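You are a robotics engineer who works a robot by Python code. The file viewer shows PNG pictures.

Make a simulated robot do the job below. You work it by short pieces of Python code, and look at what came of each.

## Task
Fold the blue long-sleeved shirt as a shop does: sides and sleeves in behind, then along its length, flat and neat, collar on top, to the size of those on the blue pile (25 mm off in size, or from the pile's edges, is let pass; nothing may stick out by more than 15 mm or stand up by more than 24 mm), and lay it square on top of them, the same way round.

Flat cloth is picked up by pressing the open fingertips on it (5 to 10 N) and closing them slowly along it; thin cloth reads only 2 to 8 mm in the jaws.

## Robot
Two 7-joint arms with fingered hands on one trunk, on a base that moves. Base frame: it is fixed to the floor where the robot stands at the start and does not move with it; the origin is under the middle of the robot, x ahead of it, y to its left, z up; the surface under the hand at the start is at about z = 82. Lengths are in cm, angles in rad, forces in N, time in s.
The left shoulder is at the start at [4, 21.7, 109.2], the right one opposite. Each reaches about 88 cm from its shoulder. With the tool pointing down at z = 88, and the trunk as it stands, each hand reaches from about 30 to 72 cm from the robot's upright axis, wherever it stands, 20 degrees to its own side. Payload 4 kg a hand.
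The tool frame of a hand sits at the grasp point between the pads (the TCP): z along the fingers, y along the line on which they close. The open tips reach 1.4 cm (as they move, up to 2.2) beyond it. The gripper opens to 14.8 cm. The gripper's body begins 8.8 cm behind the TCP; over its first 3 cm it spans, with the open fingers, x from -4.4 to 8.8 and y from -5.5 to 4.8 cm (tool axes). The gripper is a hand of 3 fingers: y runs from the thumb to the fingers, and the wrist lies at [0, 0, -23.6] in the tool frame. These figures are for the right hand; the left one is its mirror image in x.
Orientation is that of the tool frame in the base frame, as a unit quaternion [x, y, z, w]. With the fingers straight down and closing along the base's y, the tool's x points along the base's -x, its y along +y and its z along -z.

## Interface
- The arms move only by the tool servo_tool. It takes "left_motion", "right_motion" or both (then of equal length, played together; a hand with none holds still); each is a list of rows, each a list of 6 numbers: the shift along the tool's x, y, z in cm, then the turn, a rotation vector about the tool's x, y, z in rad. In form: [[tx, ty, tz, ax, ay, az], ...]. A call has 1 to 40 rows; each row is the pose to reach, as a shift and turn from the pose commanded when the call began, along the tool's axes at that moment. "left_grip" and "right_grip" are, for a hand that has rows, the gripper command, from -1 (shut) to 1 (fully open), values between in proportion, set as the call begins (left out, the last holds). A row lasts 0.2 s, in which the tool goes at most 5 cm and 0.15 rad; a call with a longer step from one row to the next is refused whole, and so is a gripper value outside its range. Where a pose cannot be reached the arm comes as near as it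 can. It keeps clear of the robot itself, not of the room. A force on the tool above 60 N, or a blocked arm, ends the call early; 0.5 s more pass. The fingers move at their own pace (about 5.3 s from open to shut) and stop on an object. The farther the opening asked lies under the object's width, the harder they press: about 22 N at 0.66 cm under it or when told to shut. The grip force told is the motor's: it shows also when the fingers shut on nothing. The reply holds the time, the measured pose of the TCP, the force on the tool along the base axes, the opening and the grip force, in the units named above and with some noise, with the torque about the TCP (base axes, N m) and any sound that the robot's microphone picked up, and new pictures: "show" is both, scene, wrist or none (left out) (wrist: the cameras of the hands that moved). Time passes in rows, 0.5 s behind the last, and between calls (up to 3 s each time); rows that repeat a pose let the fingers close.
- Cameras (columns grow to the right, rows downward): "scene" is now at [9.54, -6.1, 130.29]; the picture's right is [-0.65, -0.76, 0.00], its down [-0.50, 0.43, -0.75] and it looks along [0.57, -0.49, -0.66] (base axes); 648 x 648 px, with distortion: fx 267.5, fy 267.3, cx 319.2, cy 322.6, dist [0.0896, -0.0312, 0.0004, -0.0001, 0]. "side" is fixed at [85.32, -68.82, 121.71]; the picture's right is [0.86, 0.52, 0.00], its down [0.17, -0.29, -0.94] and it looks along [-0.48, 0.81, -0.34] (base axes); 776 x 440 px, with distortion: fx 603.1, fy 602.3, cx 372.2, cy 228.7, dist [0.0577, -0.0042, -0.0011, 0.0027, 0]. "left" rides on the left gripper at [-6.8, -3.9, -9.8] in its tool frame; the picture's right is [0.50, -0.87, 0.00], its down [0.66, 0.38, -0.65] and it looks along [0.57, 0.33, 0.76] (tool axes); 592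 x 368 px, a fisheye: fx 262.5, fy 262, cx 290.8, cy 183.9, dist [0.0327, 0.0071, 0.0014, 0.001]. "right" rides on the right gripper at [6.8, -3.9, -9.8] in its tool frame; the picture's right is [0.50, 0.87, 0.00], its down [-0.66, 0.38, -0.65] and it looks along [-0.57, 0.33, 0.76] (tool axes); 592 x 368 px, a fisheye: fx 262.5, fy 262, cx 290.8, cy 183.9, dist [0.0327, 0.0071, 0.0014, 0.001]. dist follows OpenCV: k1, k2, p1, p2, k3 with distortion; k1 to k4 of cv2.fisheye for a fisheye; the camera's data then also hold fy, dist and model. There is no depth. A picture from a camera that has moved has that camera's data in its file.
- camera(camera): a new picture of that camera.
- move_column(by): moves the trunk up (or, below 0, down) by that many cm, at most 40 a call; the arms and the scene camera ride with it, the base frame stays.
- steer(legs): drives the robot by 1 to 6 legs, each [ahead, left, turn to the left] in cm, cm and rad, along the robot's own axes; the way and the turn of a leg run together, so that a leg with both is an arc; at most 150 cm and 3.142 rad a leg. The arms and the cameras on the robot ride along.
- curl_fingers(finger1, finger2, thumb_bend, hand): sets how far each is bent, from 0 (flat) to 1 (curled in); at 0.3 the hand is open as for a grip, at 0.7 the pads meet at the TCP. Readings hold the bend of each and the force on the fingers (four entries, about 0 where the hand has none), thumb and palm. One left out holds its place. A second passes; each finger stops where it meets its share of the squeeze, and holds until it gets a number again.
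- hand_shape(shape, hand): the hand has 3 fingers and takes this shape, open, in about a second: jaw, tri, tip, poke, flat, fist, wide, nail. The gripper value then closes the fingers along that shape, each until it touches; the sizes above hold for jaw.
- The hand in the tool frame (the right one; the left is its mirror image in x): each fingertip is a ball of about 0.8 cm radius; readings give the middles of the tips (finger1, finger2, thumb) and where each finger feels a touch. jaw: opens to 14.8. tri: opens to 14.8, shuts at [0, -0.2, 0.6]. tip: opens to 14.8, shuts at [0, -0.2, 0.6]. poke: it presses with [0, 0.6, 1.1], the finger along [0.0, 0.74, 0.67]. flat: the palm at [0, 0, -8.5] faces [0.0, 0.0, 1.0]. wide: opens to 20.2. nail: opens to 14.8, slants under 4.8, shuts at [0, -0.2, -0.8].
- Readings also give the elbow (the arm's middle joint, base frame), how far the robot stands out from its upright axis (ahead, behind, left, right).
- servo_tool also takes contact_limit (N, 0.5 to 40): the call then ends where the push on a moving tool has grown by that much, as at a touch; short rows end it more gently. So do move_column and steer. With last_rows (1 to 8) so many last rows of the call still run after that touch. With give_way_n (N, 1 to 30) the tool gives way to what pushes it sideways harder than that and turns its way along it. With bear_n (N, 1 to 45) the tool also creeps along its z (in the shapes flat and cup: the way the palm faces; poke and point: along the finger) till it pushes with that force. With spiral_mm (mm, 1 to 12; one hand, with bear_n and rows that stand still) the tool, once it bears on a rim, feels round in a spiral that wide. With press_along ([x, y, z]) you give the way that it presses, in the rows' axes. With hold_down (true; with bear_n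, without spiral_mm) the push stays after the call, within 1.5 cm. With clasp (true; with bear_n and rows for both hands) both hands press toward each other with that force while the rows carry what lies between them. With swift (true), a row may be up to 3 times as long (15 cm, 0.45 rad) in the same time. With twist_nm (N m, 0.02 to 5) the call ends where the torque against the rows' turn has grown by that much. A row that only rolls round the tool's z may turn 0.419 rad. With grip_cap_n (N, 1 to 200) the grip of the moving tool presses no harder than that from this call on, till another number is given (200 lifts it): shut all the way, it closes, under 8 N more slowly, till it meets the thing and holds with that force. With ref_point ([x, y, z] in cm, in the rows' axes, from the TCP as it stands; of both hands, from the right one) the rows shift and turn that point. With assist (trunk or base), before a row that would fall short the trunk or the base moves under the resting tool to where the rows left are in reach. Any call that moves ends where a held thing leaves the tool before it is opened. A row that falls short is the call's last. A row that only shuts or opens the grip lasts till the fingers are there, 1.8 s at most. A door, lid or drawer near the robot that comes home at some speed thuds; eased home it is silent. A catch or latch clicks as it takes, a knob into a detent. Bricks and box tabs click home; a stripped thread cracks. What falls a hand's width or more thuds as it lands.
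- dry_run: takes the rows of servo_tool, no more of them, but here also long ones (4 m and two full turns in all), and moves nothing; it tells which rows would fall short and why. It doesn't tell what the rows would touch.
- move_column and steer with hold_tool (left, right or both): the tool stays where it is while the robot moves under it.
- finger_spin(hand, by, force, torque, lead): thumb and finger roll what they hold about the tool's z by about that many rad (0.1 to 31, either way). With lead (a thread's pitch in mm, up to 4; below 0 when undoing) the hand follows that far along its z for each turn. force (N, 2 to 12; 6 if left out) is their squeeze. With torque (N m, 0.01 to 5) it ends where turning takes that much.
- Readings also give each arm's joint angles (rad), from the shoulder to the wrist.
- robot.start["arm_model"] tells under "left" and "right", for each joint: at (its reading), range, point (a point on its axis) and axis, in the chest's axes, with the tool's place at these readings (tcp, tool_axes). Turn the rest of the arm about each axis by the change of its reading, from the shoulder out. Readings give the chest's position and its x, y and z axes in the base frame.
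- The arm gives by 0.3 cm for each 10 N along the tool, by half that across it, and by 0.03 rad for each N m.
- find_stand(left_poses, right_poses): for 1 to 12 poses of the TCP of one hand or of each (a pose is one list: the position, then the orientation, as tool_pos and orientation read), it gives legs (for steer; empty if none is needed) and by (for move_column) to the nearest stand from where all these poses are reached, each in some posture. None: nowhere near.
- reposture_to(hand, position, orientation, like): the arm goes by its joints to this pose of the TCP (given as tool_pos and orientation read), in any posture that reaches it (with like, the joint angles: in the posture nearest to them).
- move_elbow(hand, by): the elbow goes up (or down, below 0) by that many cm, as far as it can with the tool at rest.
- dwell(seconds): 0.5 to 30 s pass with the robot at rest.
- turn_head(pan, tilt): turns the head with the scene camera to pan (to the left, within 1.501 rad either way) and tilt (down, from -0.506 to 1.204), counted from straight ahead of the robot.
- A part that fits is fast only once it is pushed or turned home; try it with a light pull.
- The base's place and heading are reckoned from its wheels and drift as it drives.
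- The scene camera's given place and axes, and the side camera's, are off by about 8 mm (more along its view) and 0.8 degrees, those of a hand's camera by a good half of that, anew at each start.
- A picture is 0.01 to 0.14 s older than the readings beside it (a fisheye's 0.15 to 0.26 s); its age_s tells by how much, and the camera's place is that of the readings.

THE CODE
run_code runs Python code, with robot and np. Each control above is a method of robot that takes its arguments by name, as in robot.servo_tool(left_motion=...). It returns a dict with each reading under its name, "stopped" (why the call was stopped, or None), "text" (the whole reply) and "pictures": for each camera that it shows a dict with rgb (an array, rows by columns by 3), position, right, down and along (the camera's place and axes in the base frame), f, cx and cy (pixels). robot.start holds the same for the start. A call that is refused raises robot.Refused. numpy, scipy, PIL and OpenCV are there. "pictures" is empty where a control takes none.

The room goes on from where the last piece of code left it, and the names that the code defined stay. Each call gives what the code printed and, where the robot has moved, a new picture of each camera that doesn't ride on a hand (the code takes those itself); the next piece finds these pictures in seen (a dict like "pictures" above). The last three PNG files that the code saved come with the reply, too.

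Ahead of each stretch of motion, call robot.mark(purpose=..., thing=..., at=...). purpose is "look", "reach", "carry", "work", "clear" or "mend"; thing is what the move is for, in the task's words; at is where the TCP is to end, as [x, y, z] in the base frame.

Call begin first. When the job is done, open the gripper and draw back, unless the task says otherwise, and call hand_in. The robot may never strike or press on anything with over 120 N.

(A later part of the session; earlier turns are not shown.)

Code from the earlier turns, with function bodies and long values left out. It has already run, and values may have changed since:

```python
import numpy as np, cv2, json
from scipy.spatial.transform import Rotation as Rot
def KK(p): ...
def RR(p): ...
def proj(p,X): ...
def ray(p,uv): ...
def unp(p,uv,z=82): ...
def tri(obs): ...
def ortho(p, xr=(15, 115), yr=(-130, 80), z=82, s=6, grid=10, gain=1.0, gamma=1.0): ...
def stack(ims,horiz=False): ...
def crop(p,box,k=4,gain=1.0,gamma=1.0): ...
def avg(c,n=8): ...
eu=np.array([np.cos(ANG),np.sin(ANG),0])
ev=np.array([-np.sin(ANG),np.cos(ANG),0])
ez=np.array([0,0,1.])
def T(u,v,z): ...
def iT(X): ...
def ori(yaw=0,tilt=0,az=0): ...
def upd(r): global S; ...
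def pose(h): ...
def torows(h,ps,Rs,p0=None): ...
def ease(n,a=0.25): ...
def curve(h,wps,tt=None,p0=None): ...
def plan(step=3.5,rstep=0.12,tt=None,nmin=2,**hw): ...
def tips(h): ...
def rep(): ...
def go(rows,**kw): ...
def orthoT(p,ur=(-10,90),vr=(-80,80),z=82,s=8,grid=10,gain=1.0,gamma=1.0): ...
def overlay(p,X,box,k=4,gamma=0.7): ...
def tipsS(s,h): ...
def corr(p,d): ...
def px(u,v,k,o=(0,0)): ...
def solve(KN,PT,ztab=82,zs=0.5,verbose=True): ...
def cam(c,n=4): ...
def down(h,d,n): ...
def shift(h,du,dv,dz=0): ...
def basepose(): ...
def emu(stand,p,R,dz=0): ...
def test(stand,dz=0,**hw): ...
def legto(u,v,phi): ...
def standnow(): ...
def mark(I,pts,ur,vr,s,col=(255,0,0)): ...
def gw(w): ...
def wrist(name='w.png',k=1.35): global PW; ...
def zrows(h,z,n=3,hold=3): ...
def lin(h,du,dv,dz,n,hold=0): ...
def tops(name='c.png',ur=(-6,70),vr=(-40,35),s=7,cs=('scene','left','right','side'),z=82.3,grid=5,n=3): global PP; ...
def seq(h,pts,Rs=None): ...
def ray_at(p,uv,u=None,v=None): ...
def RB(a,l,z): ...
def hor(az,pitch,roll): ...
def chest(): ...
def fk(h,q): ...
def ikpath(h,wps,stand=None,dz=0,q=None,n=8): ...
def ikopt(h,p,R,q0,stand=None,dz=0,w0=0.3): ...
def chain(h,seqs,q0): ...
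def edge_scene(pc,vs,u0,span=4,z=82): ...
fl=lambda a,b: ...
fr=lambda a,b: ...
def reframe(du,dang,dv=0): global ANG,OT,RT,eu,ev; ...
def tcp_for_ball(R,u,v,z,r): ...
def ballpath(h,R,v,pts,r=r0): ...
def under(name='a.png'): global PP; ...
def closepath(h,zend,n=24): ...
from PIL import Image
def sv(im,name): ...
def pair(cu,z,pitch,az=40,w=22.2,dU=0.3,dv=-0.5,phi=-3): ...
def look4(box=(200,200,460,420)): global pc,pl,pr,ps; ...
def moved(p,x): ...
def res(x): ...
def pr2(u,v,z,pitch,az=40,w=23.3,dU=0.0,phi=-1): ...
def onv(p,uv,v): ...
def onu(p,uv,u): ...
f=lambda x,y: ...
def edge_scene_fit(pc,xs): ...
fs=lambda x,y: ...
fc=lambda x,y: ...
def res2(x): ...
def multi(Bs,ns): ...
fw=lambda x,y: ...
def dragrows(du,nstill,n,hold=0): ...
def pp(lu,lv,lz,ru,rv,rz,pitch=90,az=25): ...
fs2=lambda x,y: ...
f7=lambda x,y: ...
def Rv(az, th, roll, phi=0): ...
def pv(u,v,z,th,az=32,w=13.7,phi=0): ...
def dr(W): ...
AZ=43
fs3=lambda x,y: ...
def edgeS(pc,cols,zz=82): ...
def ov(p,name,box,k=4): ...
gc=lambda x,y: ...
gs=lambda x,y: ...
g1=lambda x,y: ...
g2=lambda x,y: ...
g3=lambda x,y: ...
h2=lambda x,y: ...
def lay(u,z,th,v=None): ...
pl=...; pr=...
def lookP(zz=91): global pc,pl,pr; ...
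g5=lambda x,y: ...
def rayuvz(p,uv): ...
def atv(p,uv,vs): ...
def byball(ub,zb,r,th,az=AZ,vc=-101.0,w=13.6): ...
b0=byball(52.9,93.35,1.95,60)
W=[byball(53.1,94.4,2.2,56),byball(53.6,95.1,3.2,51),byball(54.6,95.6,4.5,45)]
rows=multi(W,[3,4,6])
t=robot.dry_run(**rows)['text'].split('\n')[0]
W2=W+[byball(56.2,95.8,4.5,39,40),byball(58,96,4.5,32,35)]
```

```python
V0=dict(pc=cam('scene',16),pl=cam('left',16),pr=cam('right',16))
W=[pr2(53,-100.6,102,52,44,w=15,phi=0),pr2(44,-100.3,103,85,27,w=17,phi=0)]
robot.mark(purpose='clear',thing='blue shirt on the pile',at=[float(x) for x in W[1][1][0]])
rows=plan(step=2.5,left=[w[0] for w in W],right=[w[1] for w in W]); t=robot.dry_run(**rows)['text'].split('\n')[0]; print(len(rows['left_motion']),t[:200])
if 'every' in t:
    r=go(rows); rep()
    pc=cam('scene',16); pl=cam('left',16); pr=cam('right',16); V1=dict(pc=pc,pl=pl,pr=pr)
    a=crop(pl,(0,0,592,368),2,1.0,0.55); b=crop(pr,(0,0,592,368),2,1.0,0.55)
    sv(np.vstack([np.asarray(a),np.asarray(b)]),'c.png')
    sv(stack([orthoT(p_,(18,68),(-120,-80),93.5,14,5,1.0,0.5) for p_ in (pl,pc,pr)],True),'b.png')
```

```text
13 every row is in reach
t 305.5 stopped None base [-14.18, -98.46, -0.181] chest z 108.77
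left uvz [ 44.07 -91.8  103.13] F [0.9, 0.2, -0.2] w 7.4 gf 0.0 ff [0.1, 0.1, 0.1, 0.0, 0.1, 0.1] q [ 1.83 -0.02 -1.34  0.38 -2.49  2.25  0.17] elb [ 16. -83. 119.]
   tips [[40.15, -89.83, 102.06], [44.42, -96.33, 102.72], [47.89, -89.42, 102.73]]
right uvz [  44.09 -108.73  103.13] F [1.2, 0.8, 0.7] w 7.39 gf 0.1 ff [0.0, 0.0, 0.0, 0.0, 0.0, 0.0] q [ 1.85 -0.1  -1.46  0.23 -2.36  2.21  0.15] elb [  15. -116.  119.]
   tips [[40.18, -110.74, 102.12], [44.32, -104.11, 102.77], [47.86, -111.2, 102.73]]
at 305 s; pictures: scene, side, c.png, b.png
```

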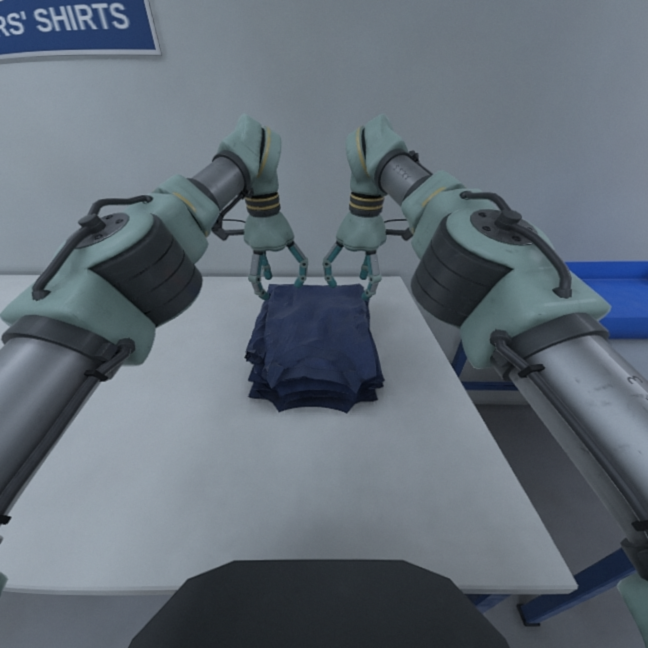

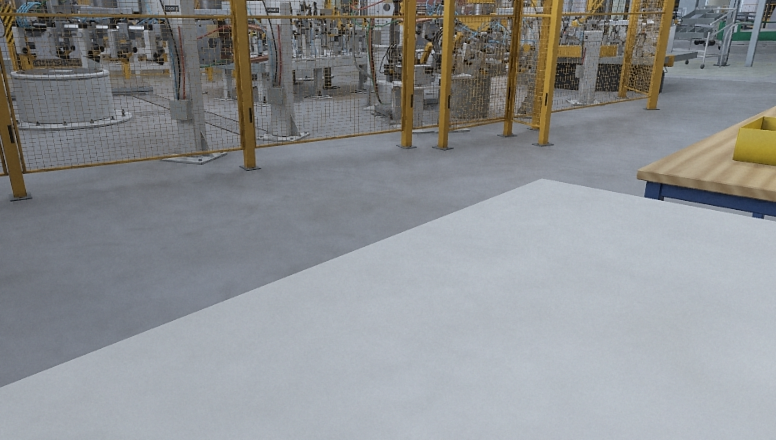

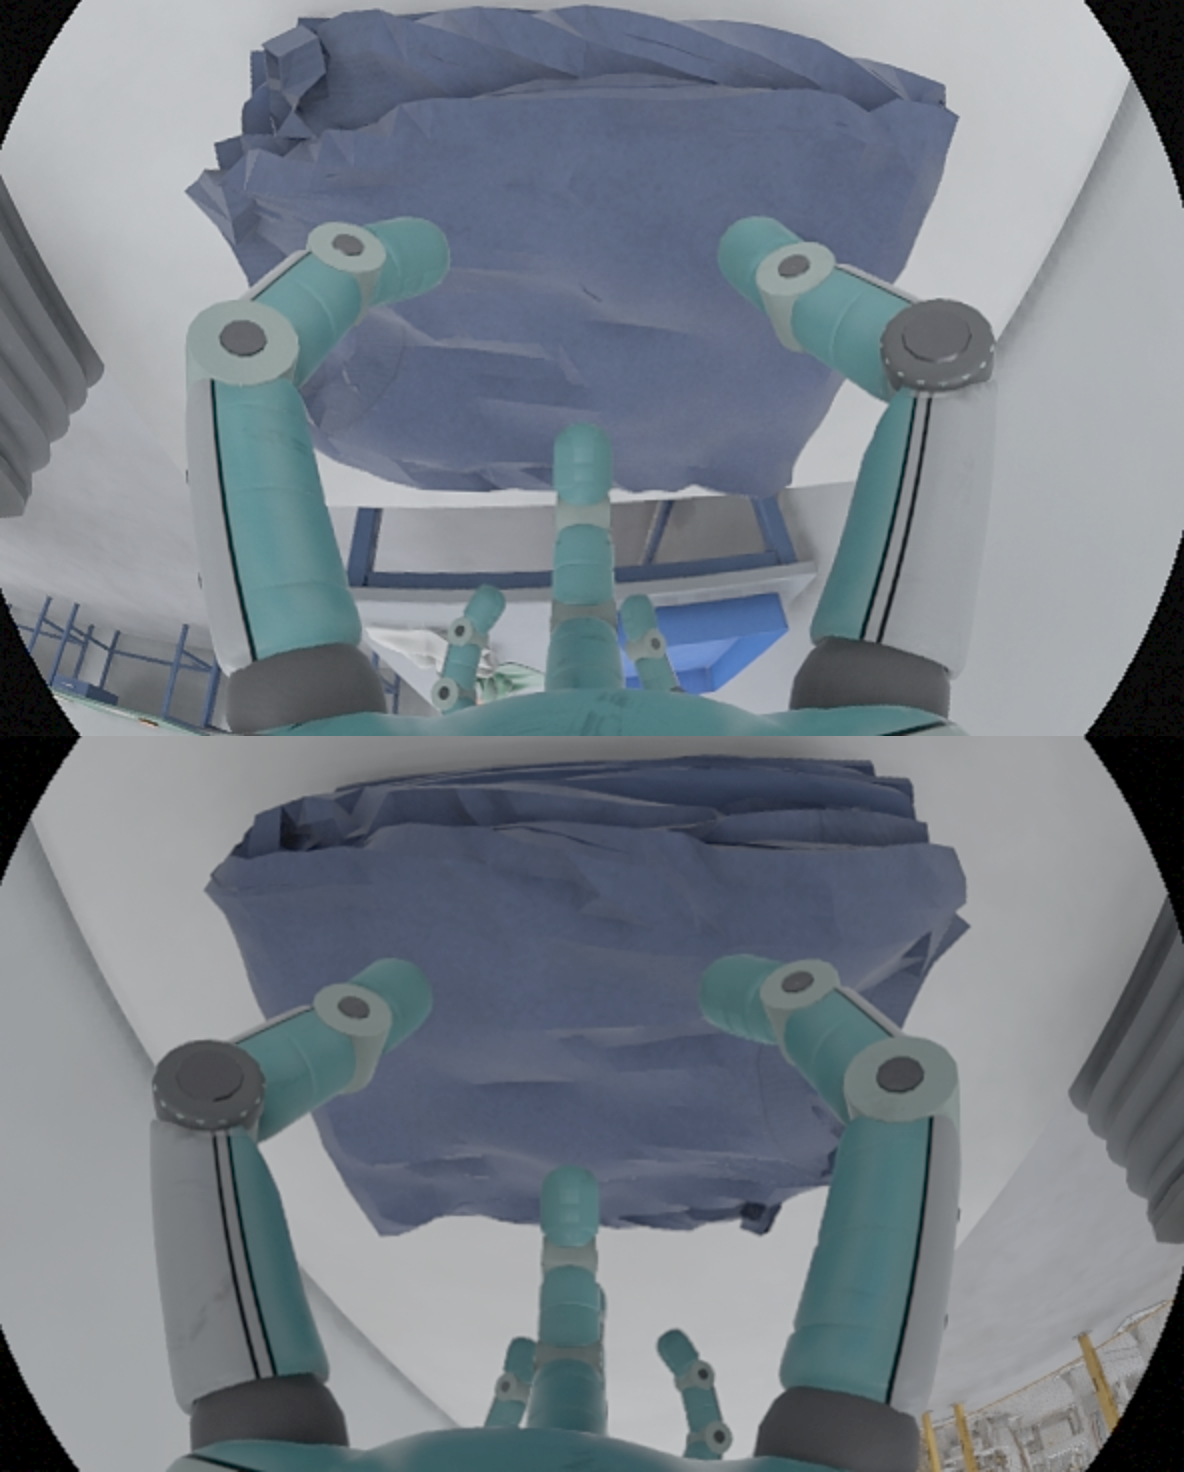

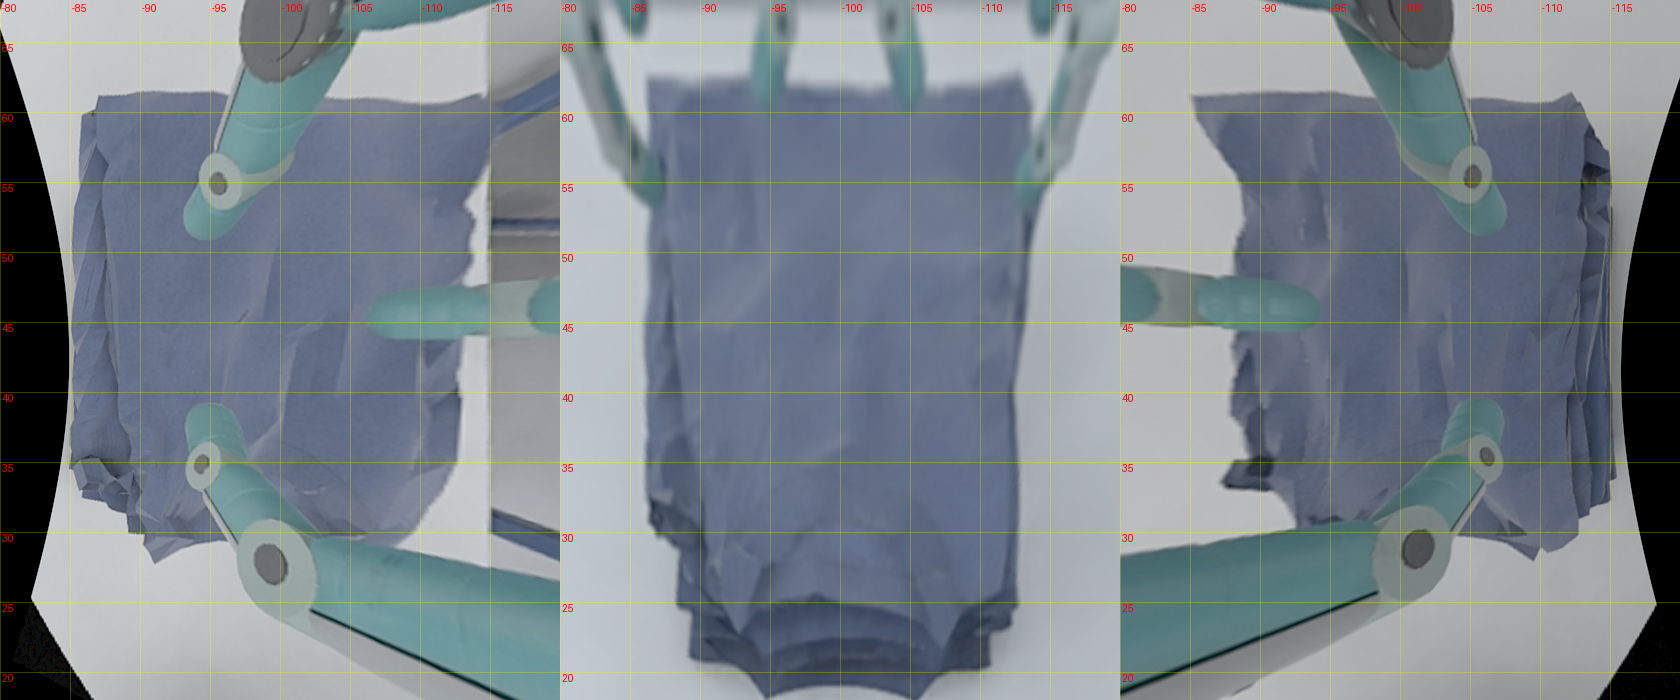

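```python
sv(crop(pc,(240,275,390,420),9,1.0,0.45),'a.png')
for n,o in [('far-left',[(pl,h2(958,117)),(pr,h2(385,498))]),('far-right',[(pl,h2(790,492)),(pr,h2(205,152))]),('L tip',[(pl,h2(185,192)),(pc,g5(408,797))]),('R tip',[(pr,h2(970,191)),(pc,g5(832,820))]),('R shoulder',[(pr,h2(953,112)),(pc,g5(930,735))]),
            ('hem L top',[(pl,h2(298,25)),(pr,h2(768,497))]),('pile top R hem',[(pr,h2(912,45)),(pc,g5(972,755))])]:
    t=tri(o); print(n,np.round(iT(t[0]),1),t[1])
import cv2
def samp(p,U,V,Zz):
    X=T(0,0,0)[None]+U.reshape(-1,1)*eu+V.reshape(-1,1)*ev+np.reshape(Zz,(-1,1))*ez
    uv=proj(p,X).astype(np.float32).reshape(U.shape+(2,))
    im=np.asarray(p['rgb']).astype(np.float32)
    return cv2.remap(im,uv[...,0],uv[...,1],cv2.INTER_CUBIC)
def hmap(pa,pb,ur=(24,63),vr=(-117,-83),s=0.1,zs=np.arange(88.5,97.6,0.1),win=25):
    U,V=np.meshgrid(np.arange(ur[1],ur[0],-s),np.arange(vr[1],vr[0],-s),indexing='ij'); C=[]
    for z in zs:
        F=[]
        for p in (pa,pb):
            im=samp(p,U,V,np.full(U.shape,z)); m=((im[...,2]>im[...,1]*1.1)&(im[...,1]<im[...,0]*1.45)).astype(np.float32); m=cv2.erode(m,np.ones((9,9)))
            g=np.log(im.mean(2).clip(3,None)); hp=cv2.GaussianBlur(g,(0,0),1.0)-cv2.GaussianBlur(g,(0,0),3.0)
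            hp=hp/np.sqrt(cv2.GaussianBlur(hp*hp,(0,0),3)+1e-6); F.append((hp*m,m))
        M=F[0][1]*F[1][1]; C.append(cv2.GaussianBlur(F[0][0]*F[1][0],(0,0),win/3)/np.maximum(cv2.GaussianBlur(M,(0,0),win/3),0.5))
    C=np.array(C); return U,V,zs[C.argmax(0)],C.max(0)
U,V,H,Q=hmap(pl,pr,win=36)
def showH(U,V,H,Q,name,th=0.15):
    from PIL import ImageDraw
    im=cv2.applyColorMap(np.clip((H-90)/6.5*255,0,255).astype(np.uint8),cv2.COLORMAP_JET)[...,::-1].copy(); im[Q<th]=128
    im=Image.fromarray(im).resize((H.shape[1]*3,H.shape[0]*3),Image.NEAREST); d=ImageDraw.Draw(im)
    for i in range(10,H.shape[0],20):
        d.text((0,i*3),'%.0f'%U[i,0],fill='white')
        for j in range(10,H.shape[1],20):
            if Q[i,j]>=th: d.text((j*3-10,i*3-5),'%.1f'%H[i,j],fill='black')
    for j in range(10,H.shape[1],20): d.text((j*3-10,0),'%.0f'%V[0,j],fill='white')
    im.save(name)
showH(U,V,H,Q,'b.png'); print(np.percentile(Q,[25,50,75,95]))
```

```text
far-left [ 59.9 -86.8  94.5] [array([-2.3, -0.9]), array([-1.3,  0.8])]
far-right [  60.  -112.6   95.1] [array([-1. , -0.6]), array([-1.8,  0.8])]
L tip [ 25.3 -92.2  90.4] [array([-0.5, -0.8]), array([ 0.5, -0.2])]
R tip [  25.  -108.    89.6] [array([ 0.3, -0.5]), array([-0.3, -0.1])]
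R shoulder [  28.1 -112.1   90.8] [array([ 0. , -0.1]), array([-0.,  0.])]
hem L top [ 33.1 -85.3  91.9] [array([-8.7,  2. ]), array([-4.5, -1.4])]
pile top R hem [  29.4 -114.4   88.3] [array([-0.2,  0.4]), array([0.2, 0.1])]
[0.03735228 0.13343203 0.19410297 0.27502399]
at 305 s; pictures: a.png, b.png
```

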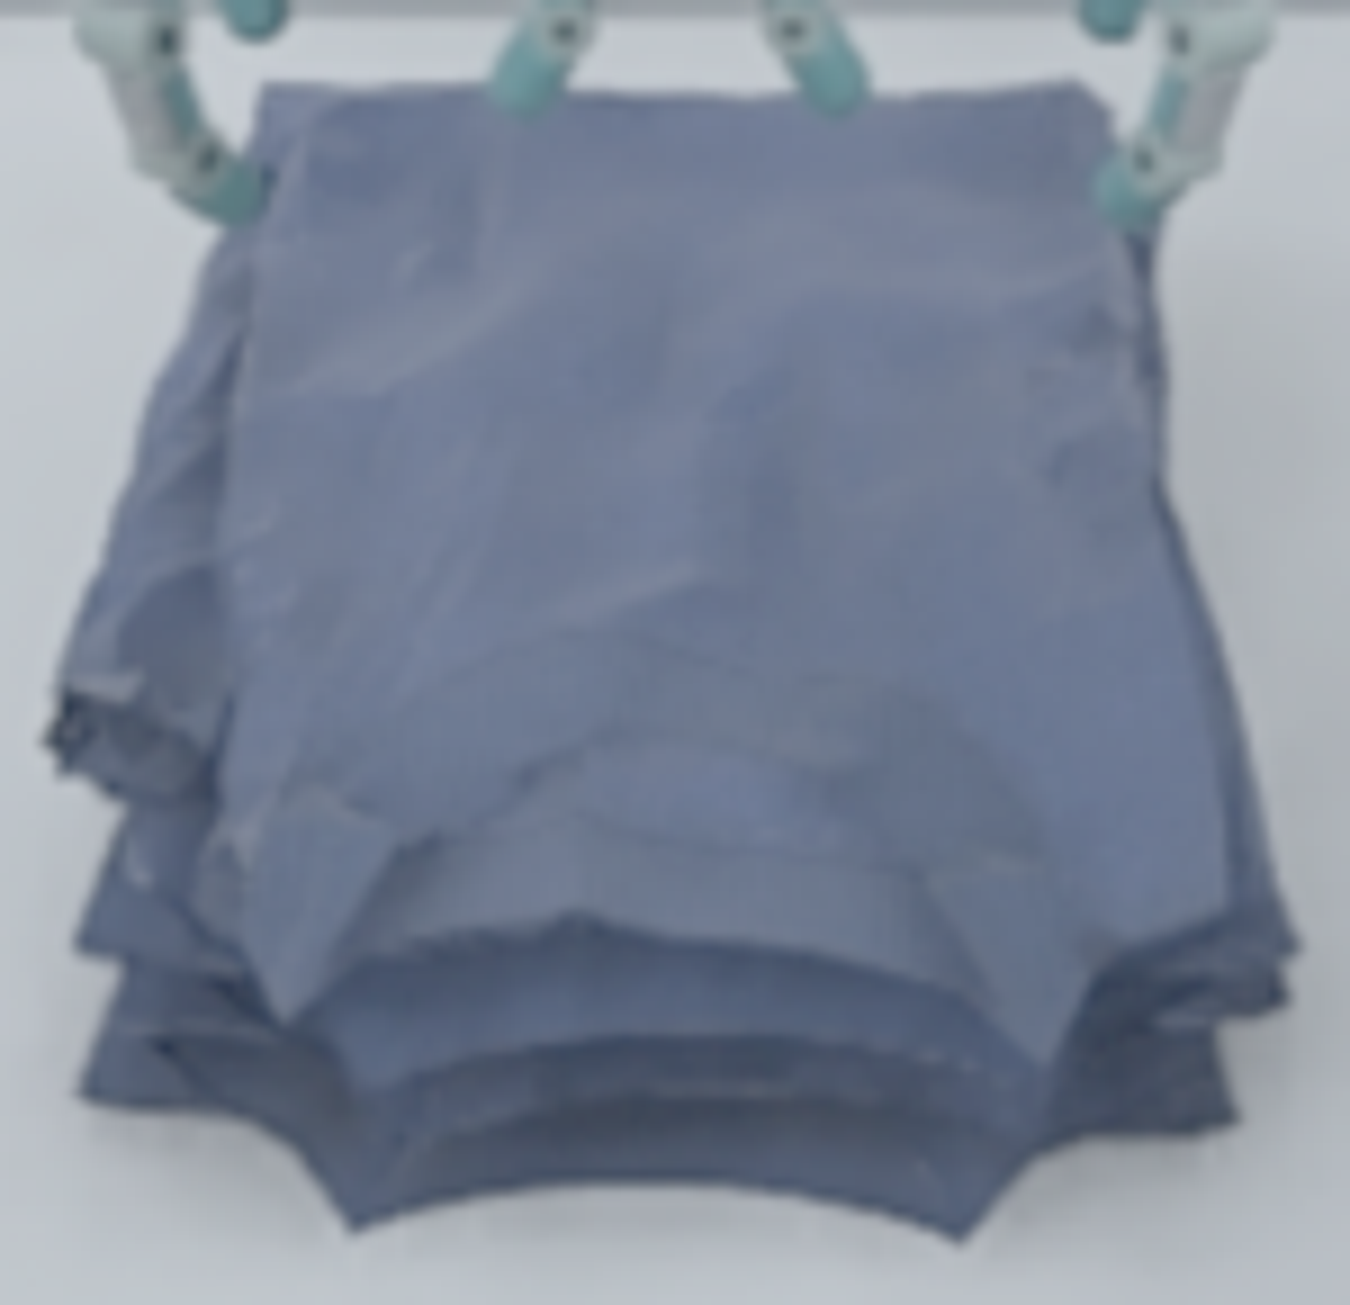

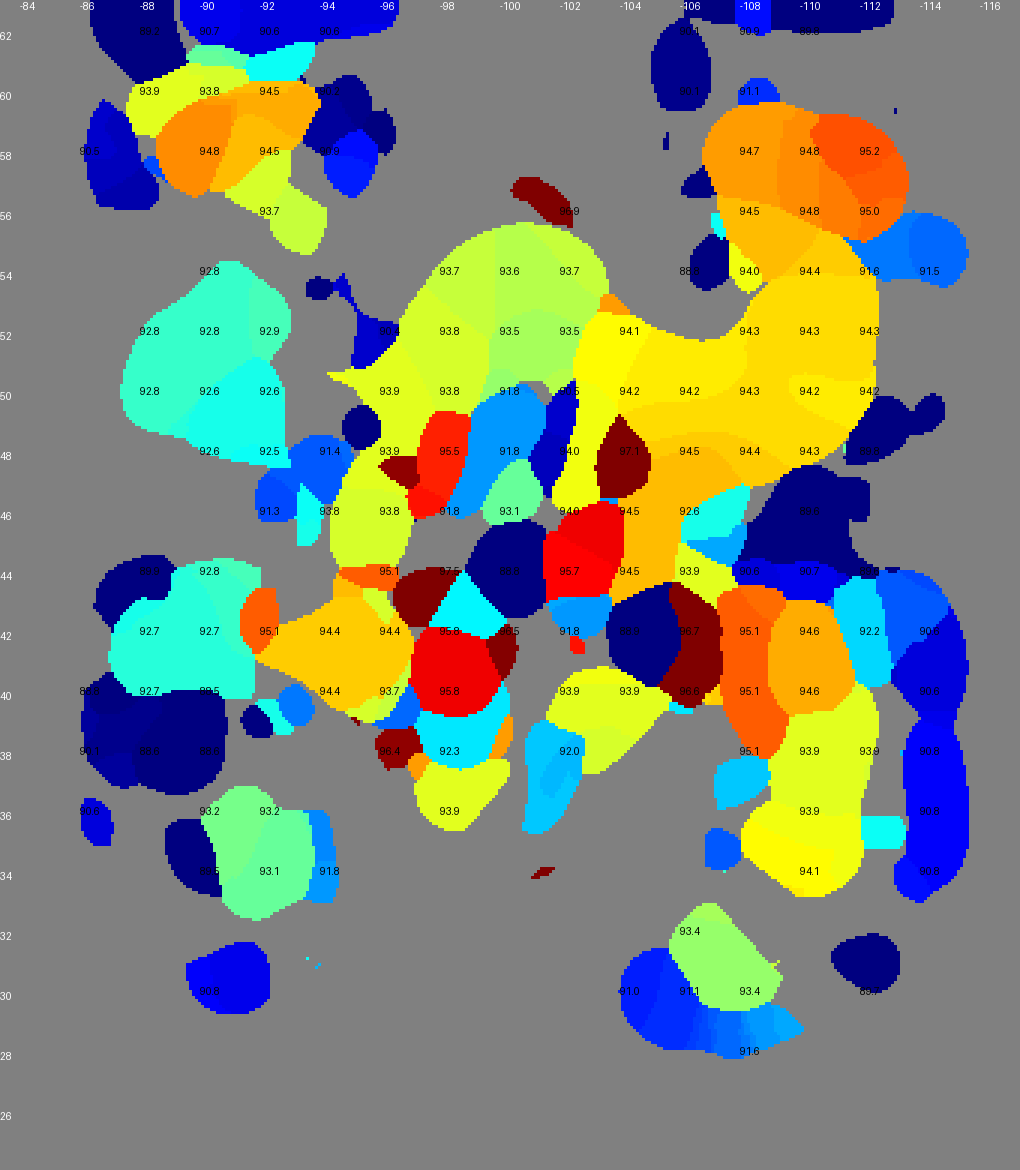

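```python
def pat(lu,lv,ru,rv,z,th,az=AZ): return (T(lu,lv,z),Rv(-az,th,120)),(T(ru,rv,z),Rv(az,th,-120))
HV=pat(57.3,-90.6,57.3,-110.0,98.6,44)
W=[pr2(51,-100.3,101.5,55,40,w=18.5,phi=0),HV]
robot.mark(purpose='reach',thing='fold end of the blue shirt (pat it flat)',at=[float(x) for x in HV[1][0]])
rows=plan(step=2.5,left=[w[0] for w in W],right=[w[1] for w in W]); t=dr(W+[pat(57.3,-90.6,57.3,-110.0,93.5,44)]); print(len(rows['left_motion']),t[:200])
if 'every' in t:
    r=go(rows,left_grip=gw(0.8),right_grip=gw(0.8)); rep()
    pc=cam('scene',16); pl=cam('left',16); pr=cam('right',16); V2=dict(pc=pc,pl=pl,pr=pr)
    sv(np.vstack([np.asarray(crop(pl,(0,0,440,250),3,1.0,0.5).rotate(180)),np.asarray(crop(pr,(152,0,592,250),3,1.0,0.5).rotate(180))]),'c.png')
    print(np.round(iT(np.array(pl['position'])),1),np.round(iT(np.array(pr['position'])),1))
```

```text
13 every row is in reach
t 309.4 stopped None base [-14.18, -98.46, -0.181] chest z 108.85
left uvz [ 57.21 -90.52  98.4 ] F [1.0, -1.5, -1.9] w 0.74 gf 0.0 ff [0.1, 0.1, 0.0, 0.0, 0.0, 0.1] q [ 1.41  0.2  -0.58  0.52 -2.11  1.34  0.35] elb [ 17. -74. 106.]
   tips [[56.67, -90.9, 97.16], [57.46, -91.76, 99.04], [58.52, -90.15, 98.02]]
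right uvz [  56.91 -110.15   98.47] F [-0.4, -0.6, 1.3] w 0.83 gf 0.0 ff [0.1, 0.0, 0.0, 0.0, 0.0, 0.0] q [ 1.38  0.22 -0.62  0.64 -2.11  1.3   0.47] elb [  17. -129.  104.]
   tips [[56.36, -109.67, 97.31], [57.14, -109.02, 99.06], [58.17, -110.48, 98.13]]
[ 52.5 -78.9  97.5] [  51.8 -121.7   97.4]
at 309 s; pictures: scene, side, c.png
```

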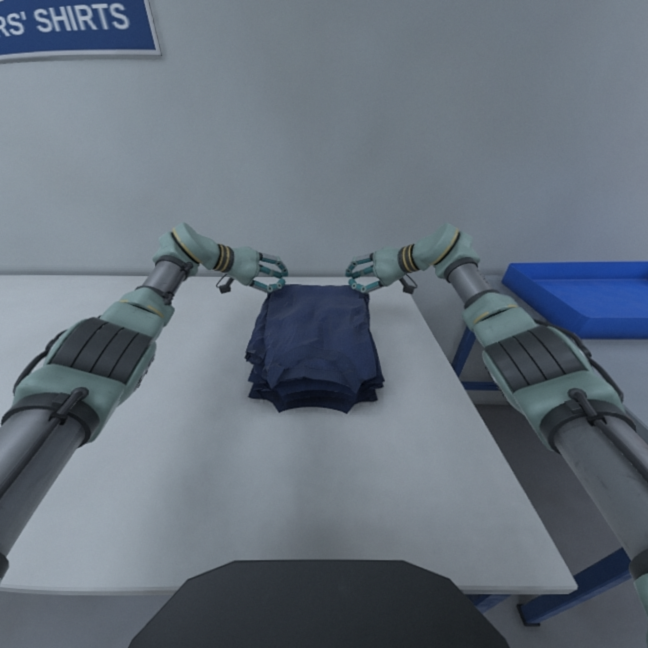

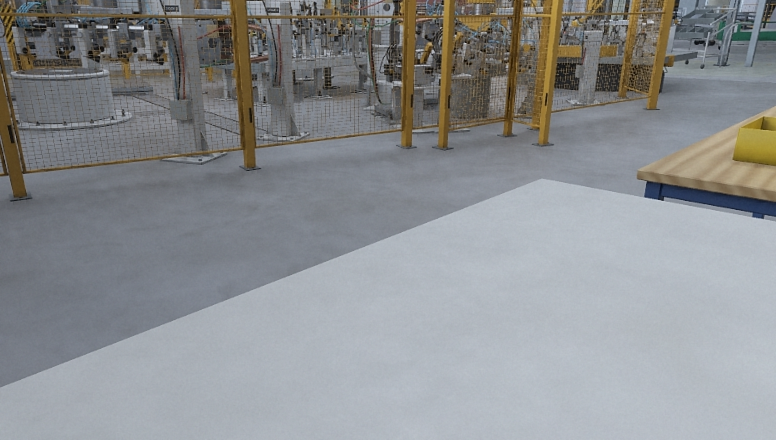

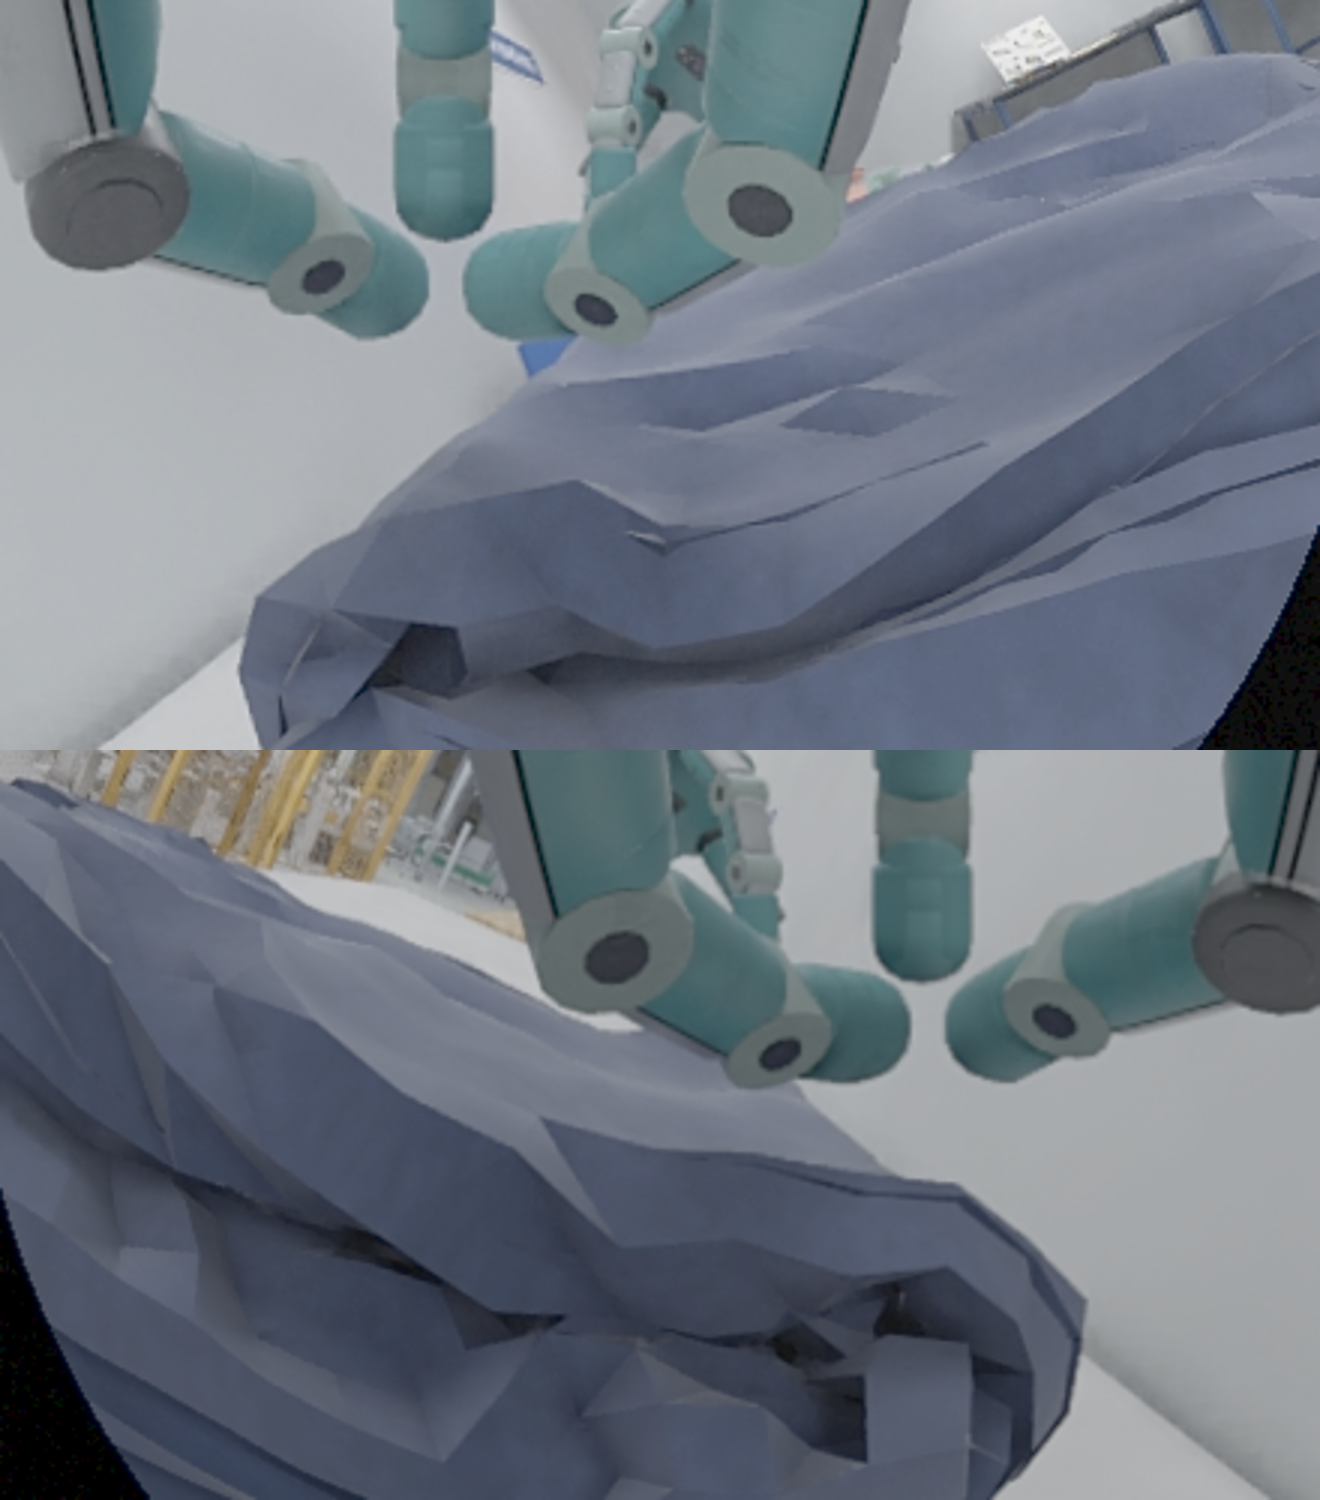

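```python
import inspect
lookP(92)
rep()
```

```text
t 309.4 stopped None base [-14.18, -98.46, -0.181] chest z 108.85
left uvz [ 57.21 -90.52  98.4 ] F [1.0, -1.5, -1.9] w 0.74 gf 0.0 ff [0.1, 0.1, 0.0, 0.0, 0.0, 0.1] q [ 1.41  0.2  -0.58  0.52 -2.11  1.34  0.35] elb [ 17. -74. 106.]
   tips [[56.67, -90.9, 97.16], [57.46, -91.76, 99.04], [58.52, -90.15, 98.02]]
right uvz [  56.91 -110.15   98.47] F [-0.4, -0.6, 1.3] w 0.83 gf 0.0 ff [0.1, 0.0, 0.0, 0.0, 0.0, 0.0] q [ 1.38  0.22 -0.62  0.64 -2.11  1.3   0.47] elb [  17. -129.  104.]
   tips [[56.36, -109.67, 97.31], [57.14, -109.02, 99.06], [58.17, -110.48, 98.13]]
at 309 s; pictures: c.png, a.png, b.png
```

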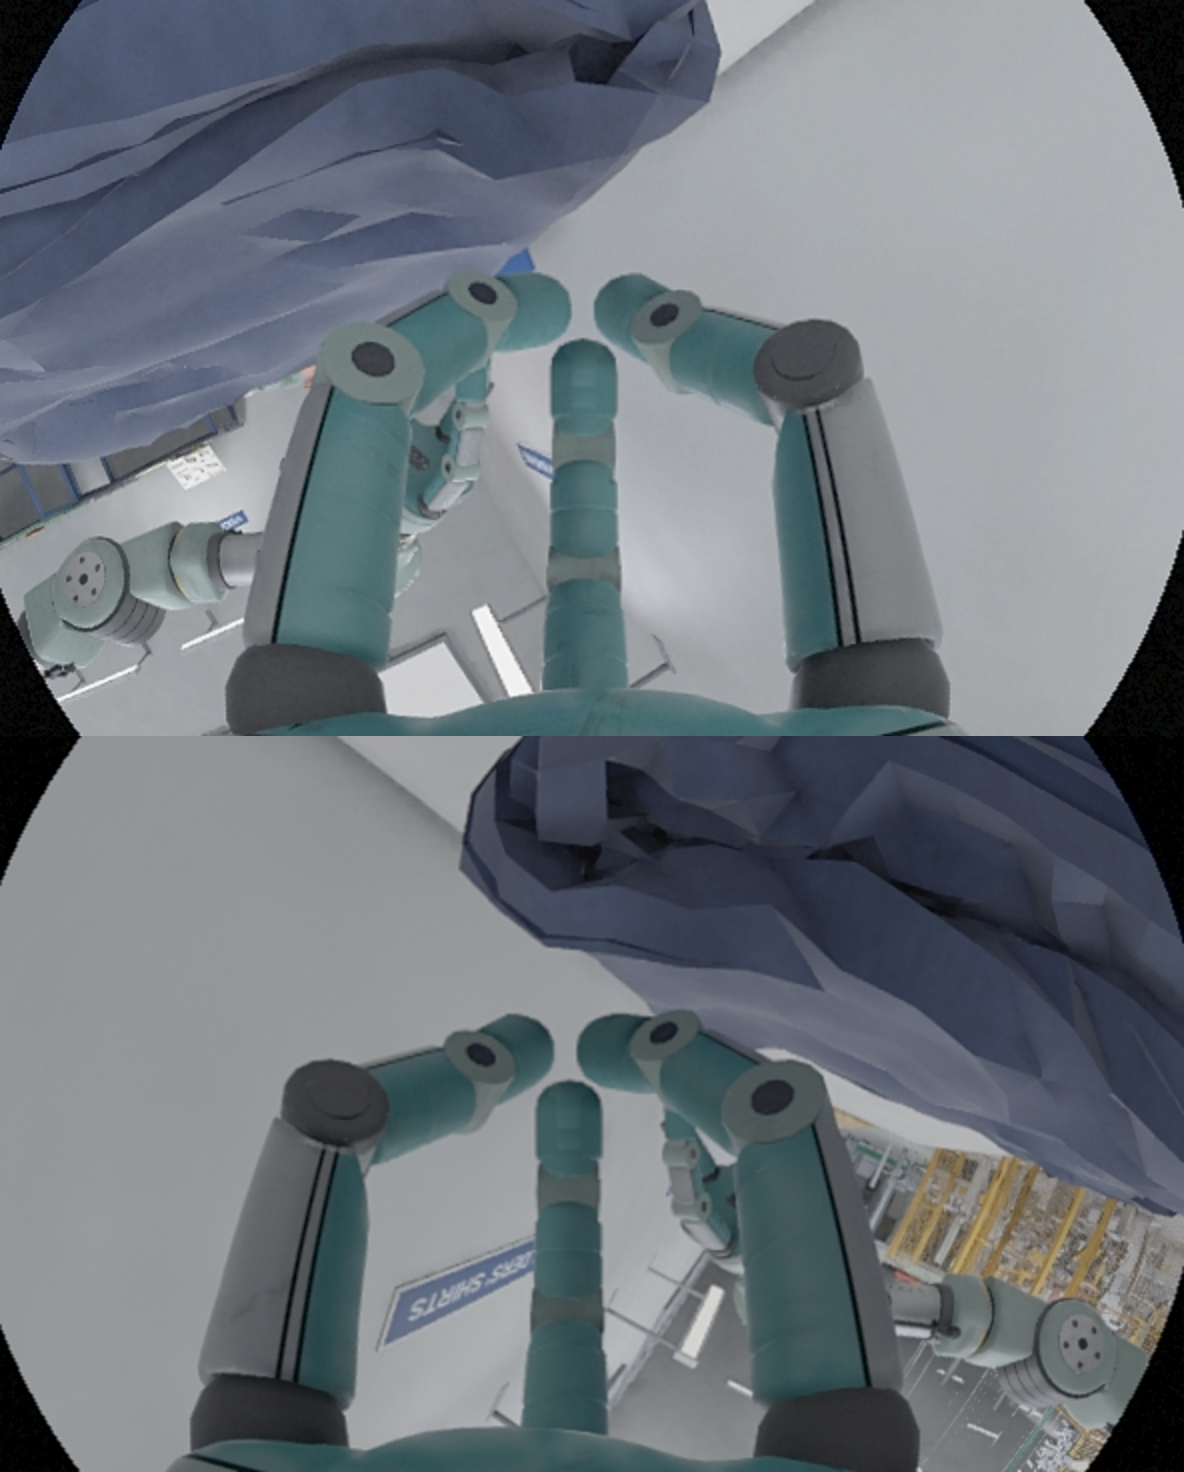

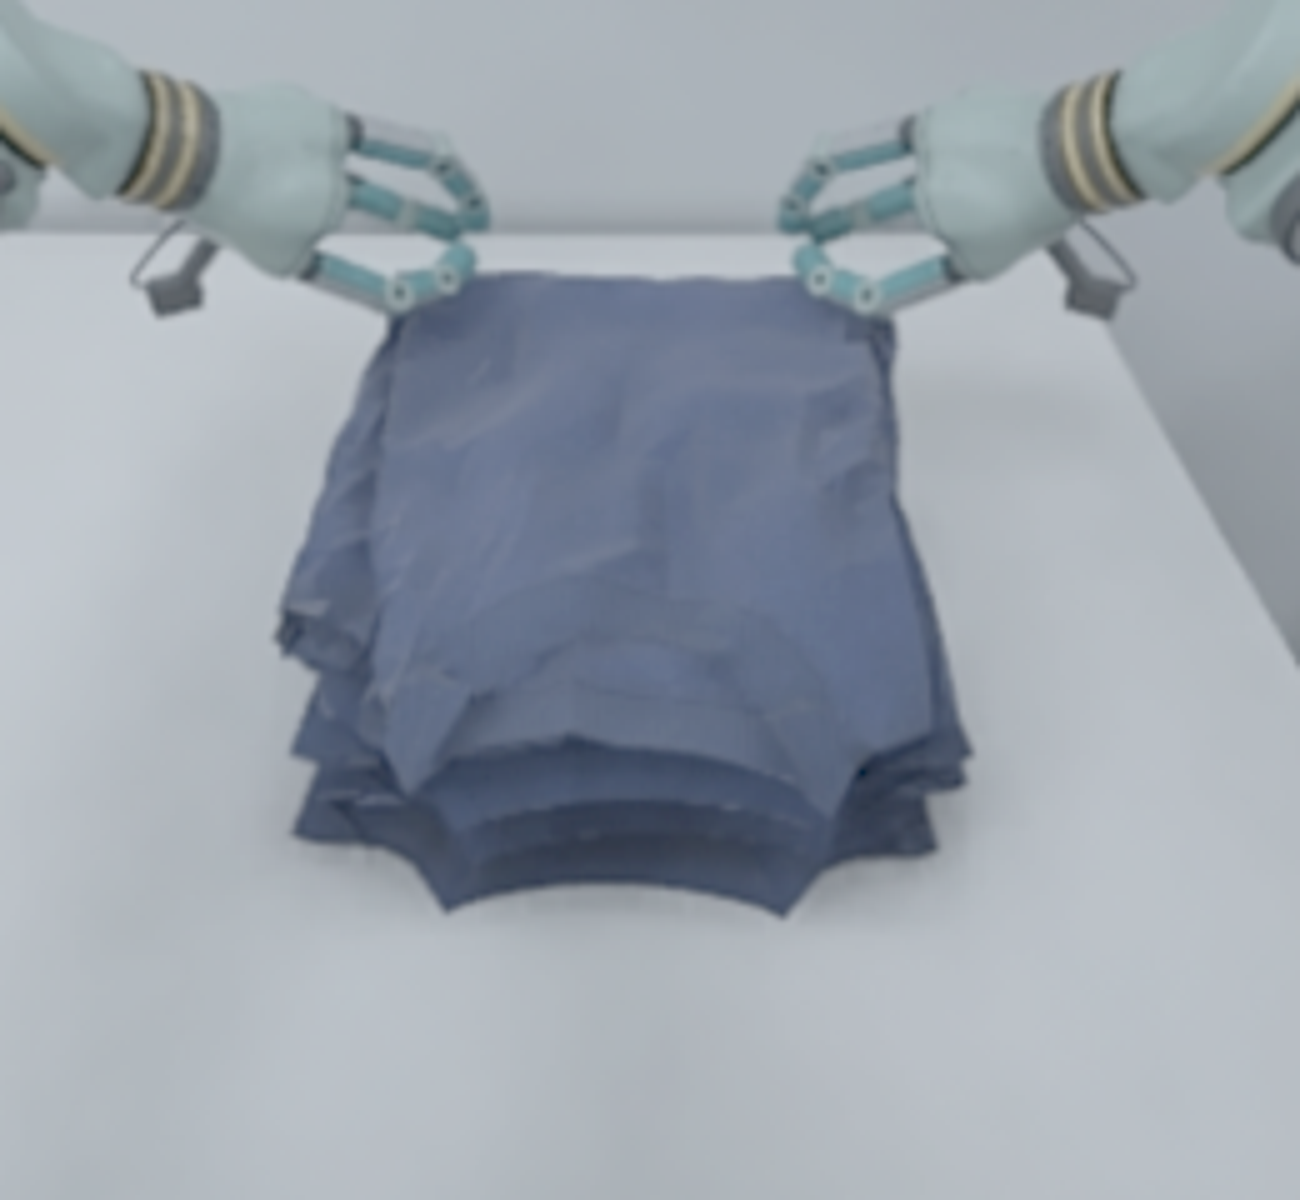

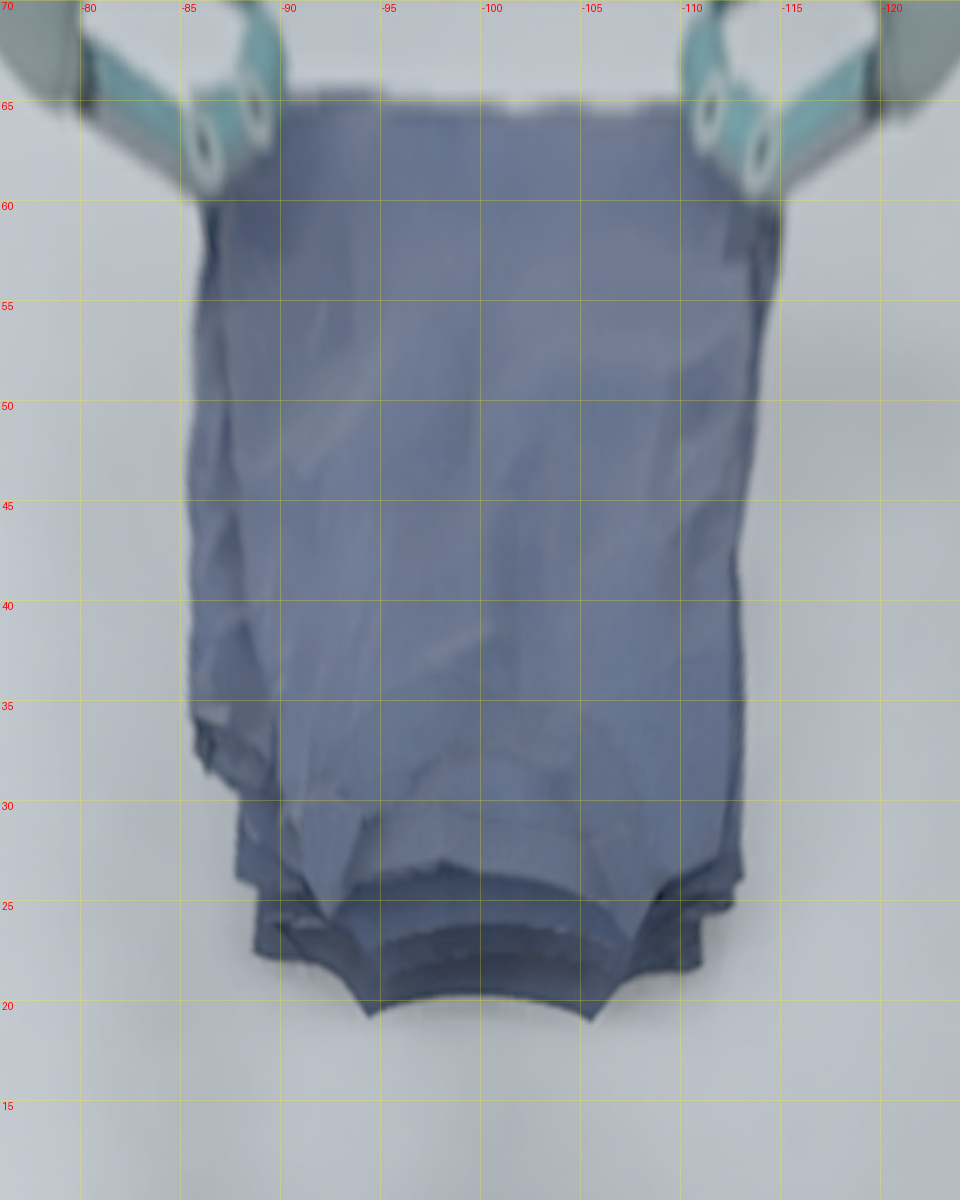

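```python
DN=pat(57.3,-90.6,57.3,-110.0,93.9,44)
robot.mark(purpose="work",thing="blue long-sleeved shirt (pat the fold flat)",at=[float(x) for x in DN[0][0]])
r=go(multi([DN,DN],[7,2]),contact_limit=6)
rep()
pcp=cam('scene',8); plp=cam('left',4); prp=cam('right',4)
r=go(multi([HV,HV],[4,1]))
rep()
lookP(92)
V3=dict(pc=pc,pl=pl,pr=pr)
a=np.hstack([np.asarray(crop(V['pl'],(0,0,400,240),2,1.0,0.6)) for V in (V2,V3)])
b=np.hstack([np.asarray(crop(V['pr'],(192,0,592,240),2,1.0,0.6)) for V in (V2,V3)])
c=np.hstack([np.asarray(crop(plp,(0,0,400,240),2,1.0,0.6)),np.asarray(crop(prp,(192,0,592,240),2,1.0,0.6))])
sv(np.vstack([a,b,c]),'c.png')
```

```text
t 312.9 stopped None base [-14.18, -98.46, -0.181] chest z 108.85
left uvz [ 57.03 -90.61  93.92] F [1.3, -1.5, -0.6] w 0.74 gf 0.2 ff [0.0, 0.1, 0.0, 0.1, 0.0, 0.1] q [ 1.32  0.21 -0.56  0.56 -2.1   1.27  0.35] elb [ 16. -73. 103.]
   tips [[56.43, -91.04, 92.77], [57.28, -91.85, 94.56], [58.34, -90.23, 93.55]]
right uvz [  57.29 -109.99   94.11] F [-1.4, -2.0, 5.7] w 0.82 gf 0.1 ff [0.0, 0.1, 0.0, 0.0, 0.0, 0.0] q [ 1.34  0.2  -0.61  0.56 -2.07  1.24  0.38] elb [  17. -128.  103.]
   tips [[56.74, -109.51, 92.95], [57.52, -108.86, 94.7], [58.55, -110.32, 93.77]]
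t 314.6 stopped None base [-14.18, -98.46, -0.181] chest z 108.85
left uvz [ 57.35 -90.55  98.52] F [0.5, -2.1, -2.5] w 0.7 gf 0.2 ff [0.0, 0.0, 0.0, 0.1, 0.0, 0.0] q [ 1.41  0.21 -0.59  0.53 -2.1   1.32  0.37] elb [ 17. -74. 106.]
   tips [[56.75, -90.98, 97.37], [57.61, -91.78, 99.16], [58.66, -90.16, 98.15]]
right uvz [  57.37 -110.03   98.34] F [-0.8, -1.3, 0.9] w 0.82 gf 0.1 ff [0.1, 0.0, 0.0, 0.1, 0.0, 0.0] q [ 1.4   0.2  -0.64  0.56 -2.08  1.29  0.43] elb [  17. -128.  105.]
   tips [[56.79, -109.59, 97.14], [57.6, -108.91, 98.93], [58.63, -110.36, 98.0]]
at 315 s; pictures: scene, side, a.png, b.png, c.png
```

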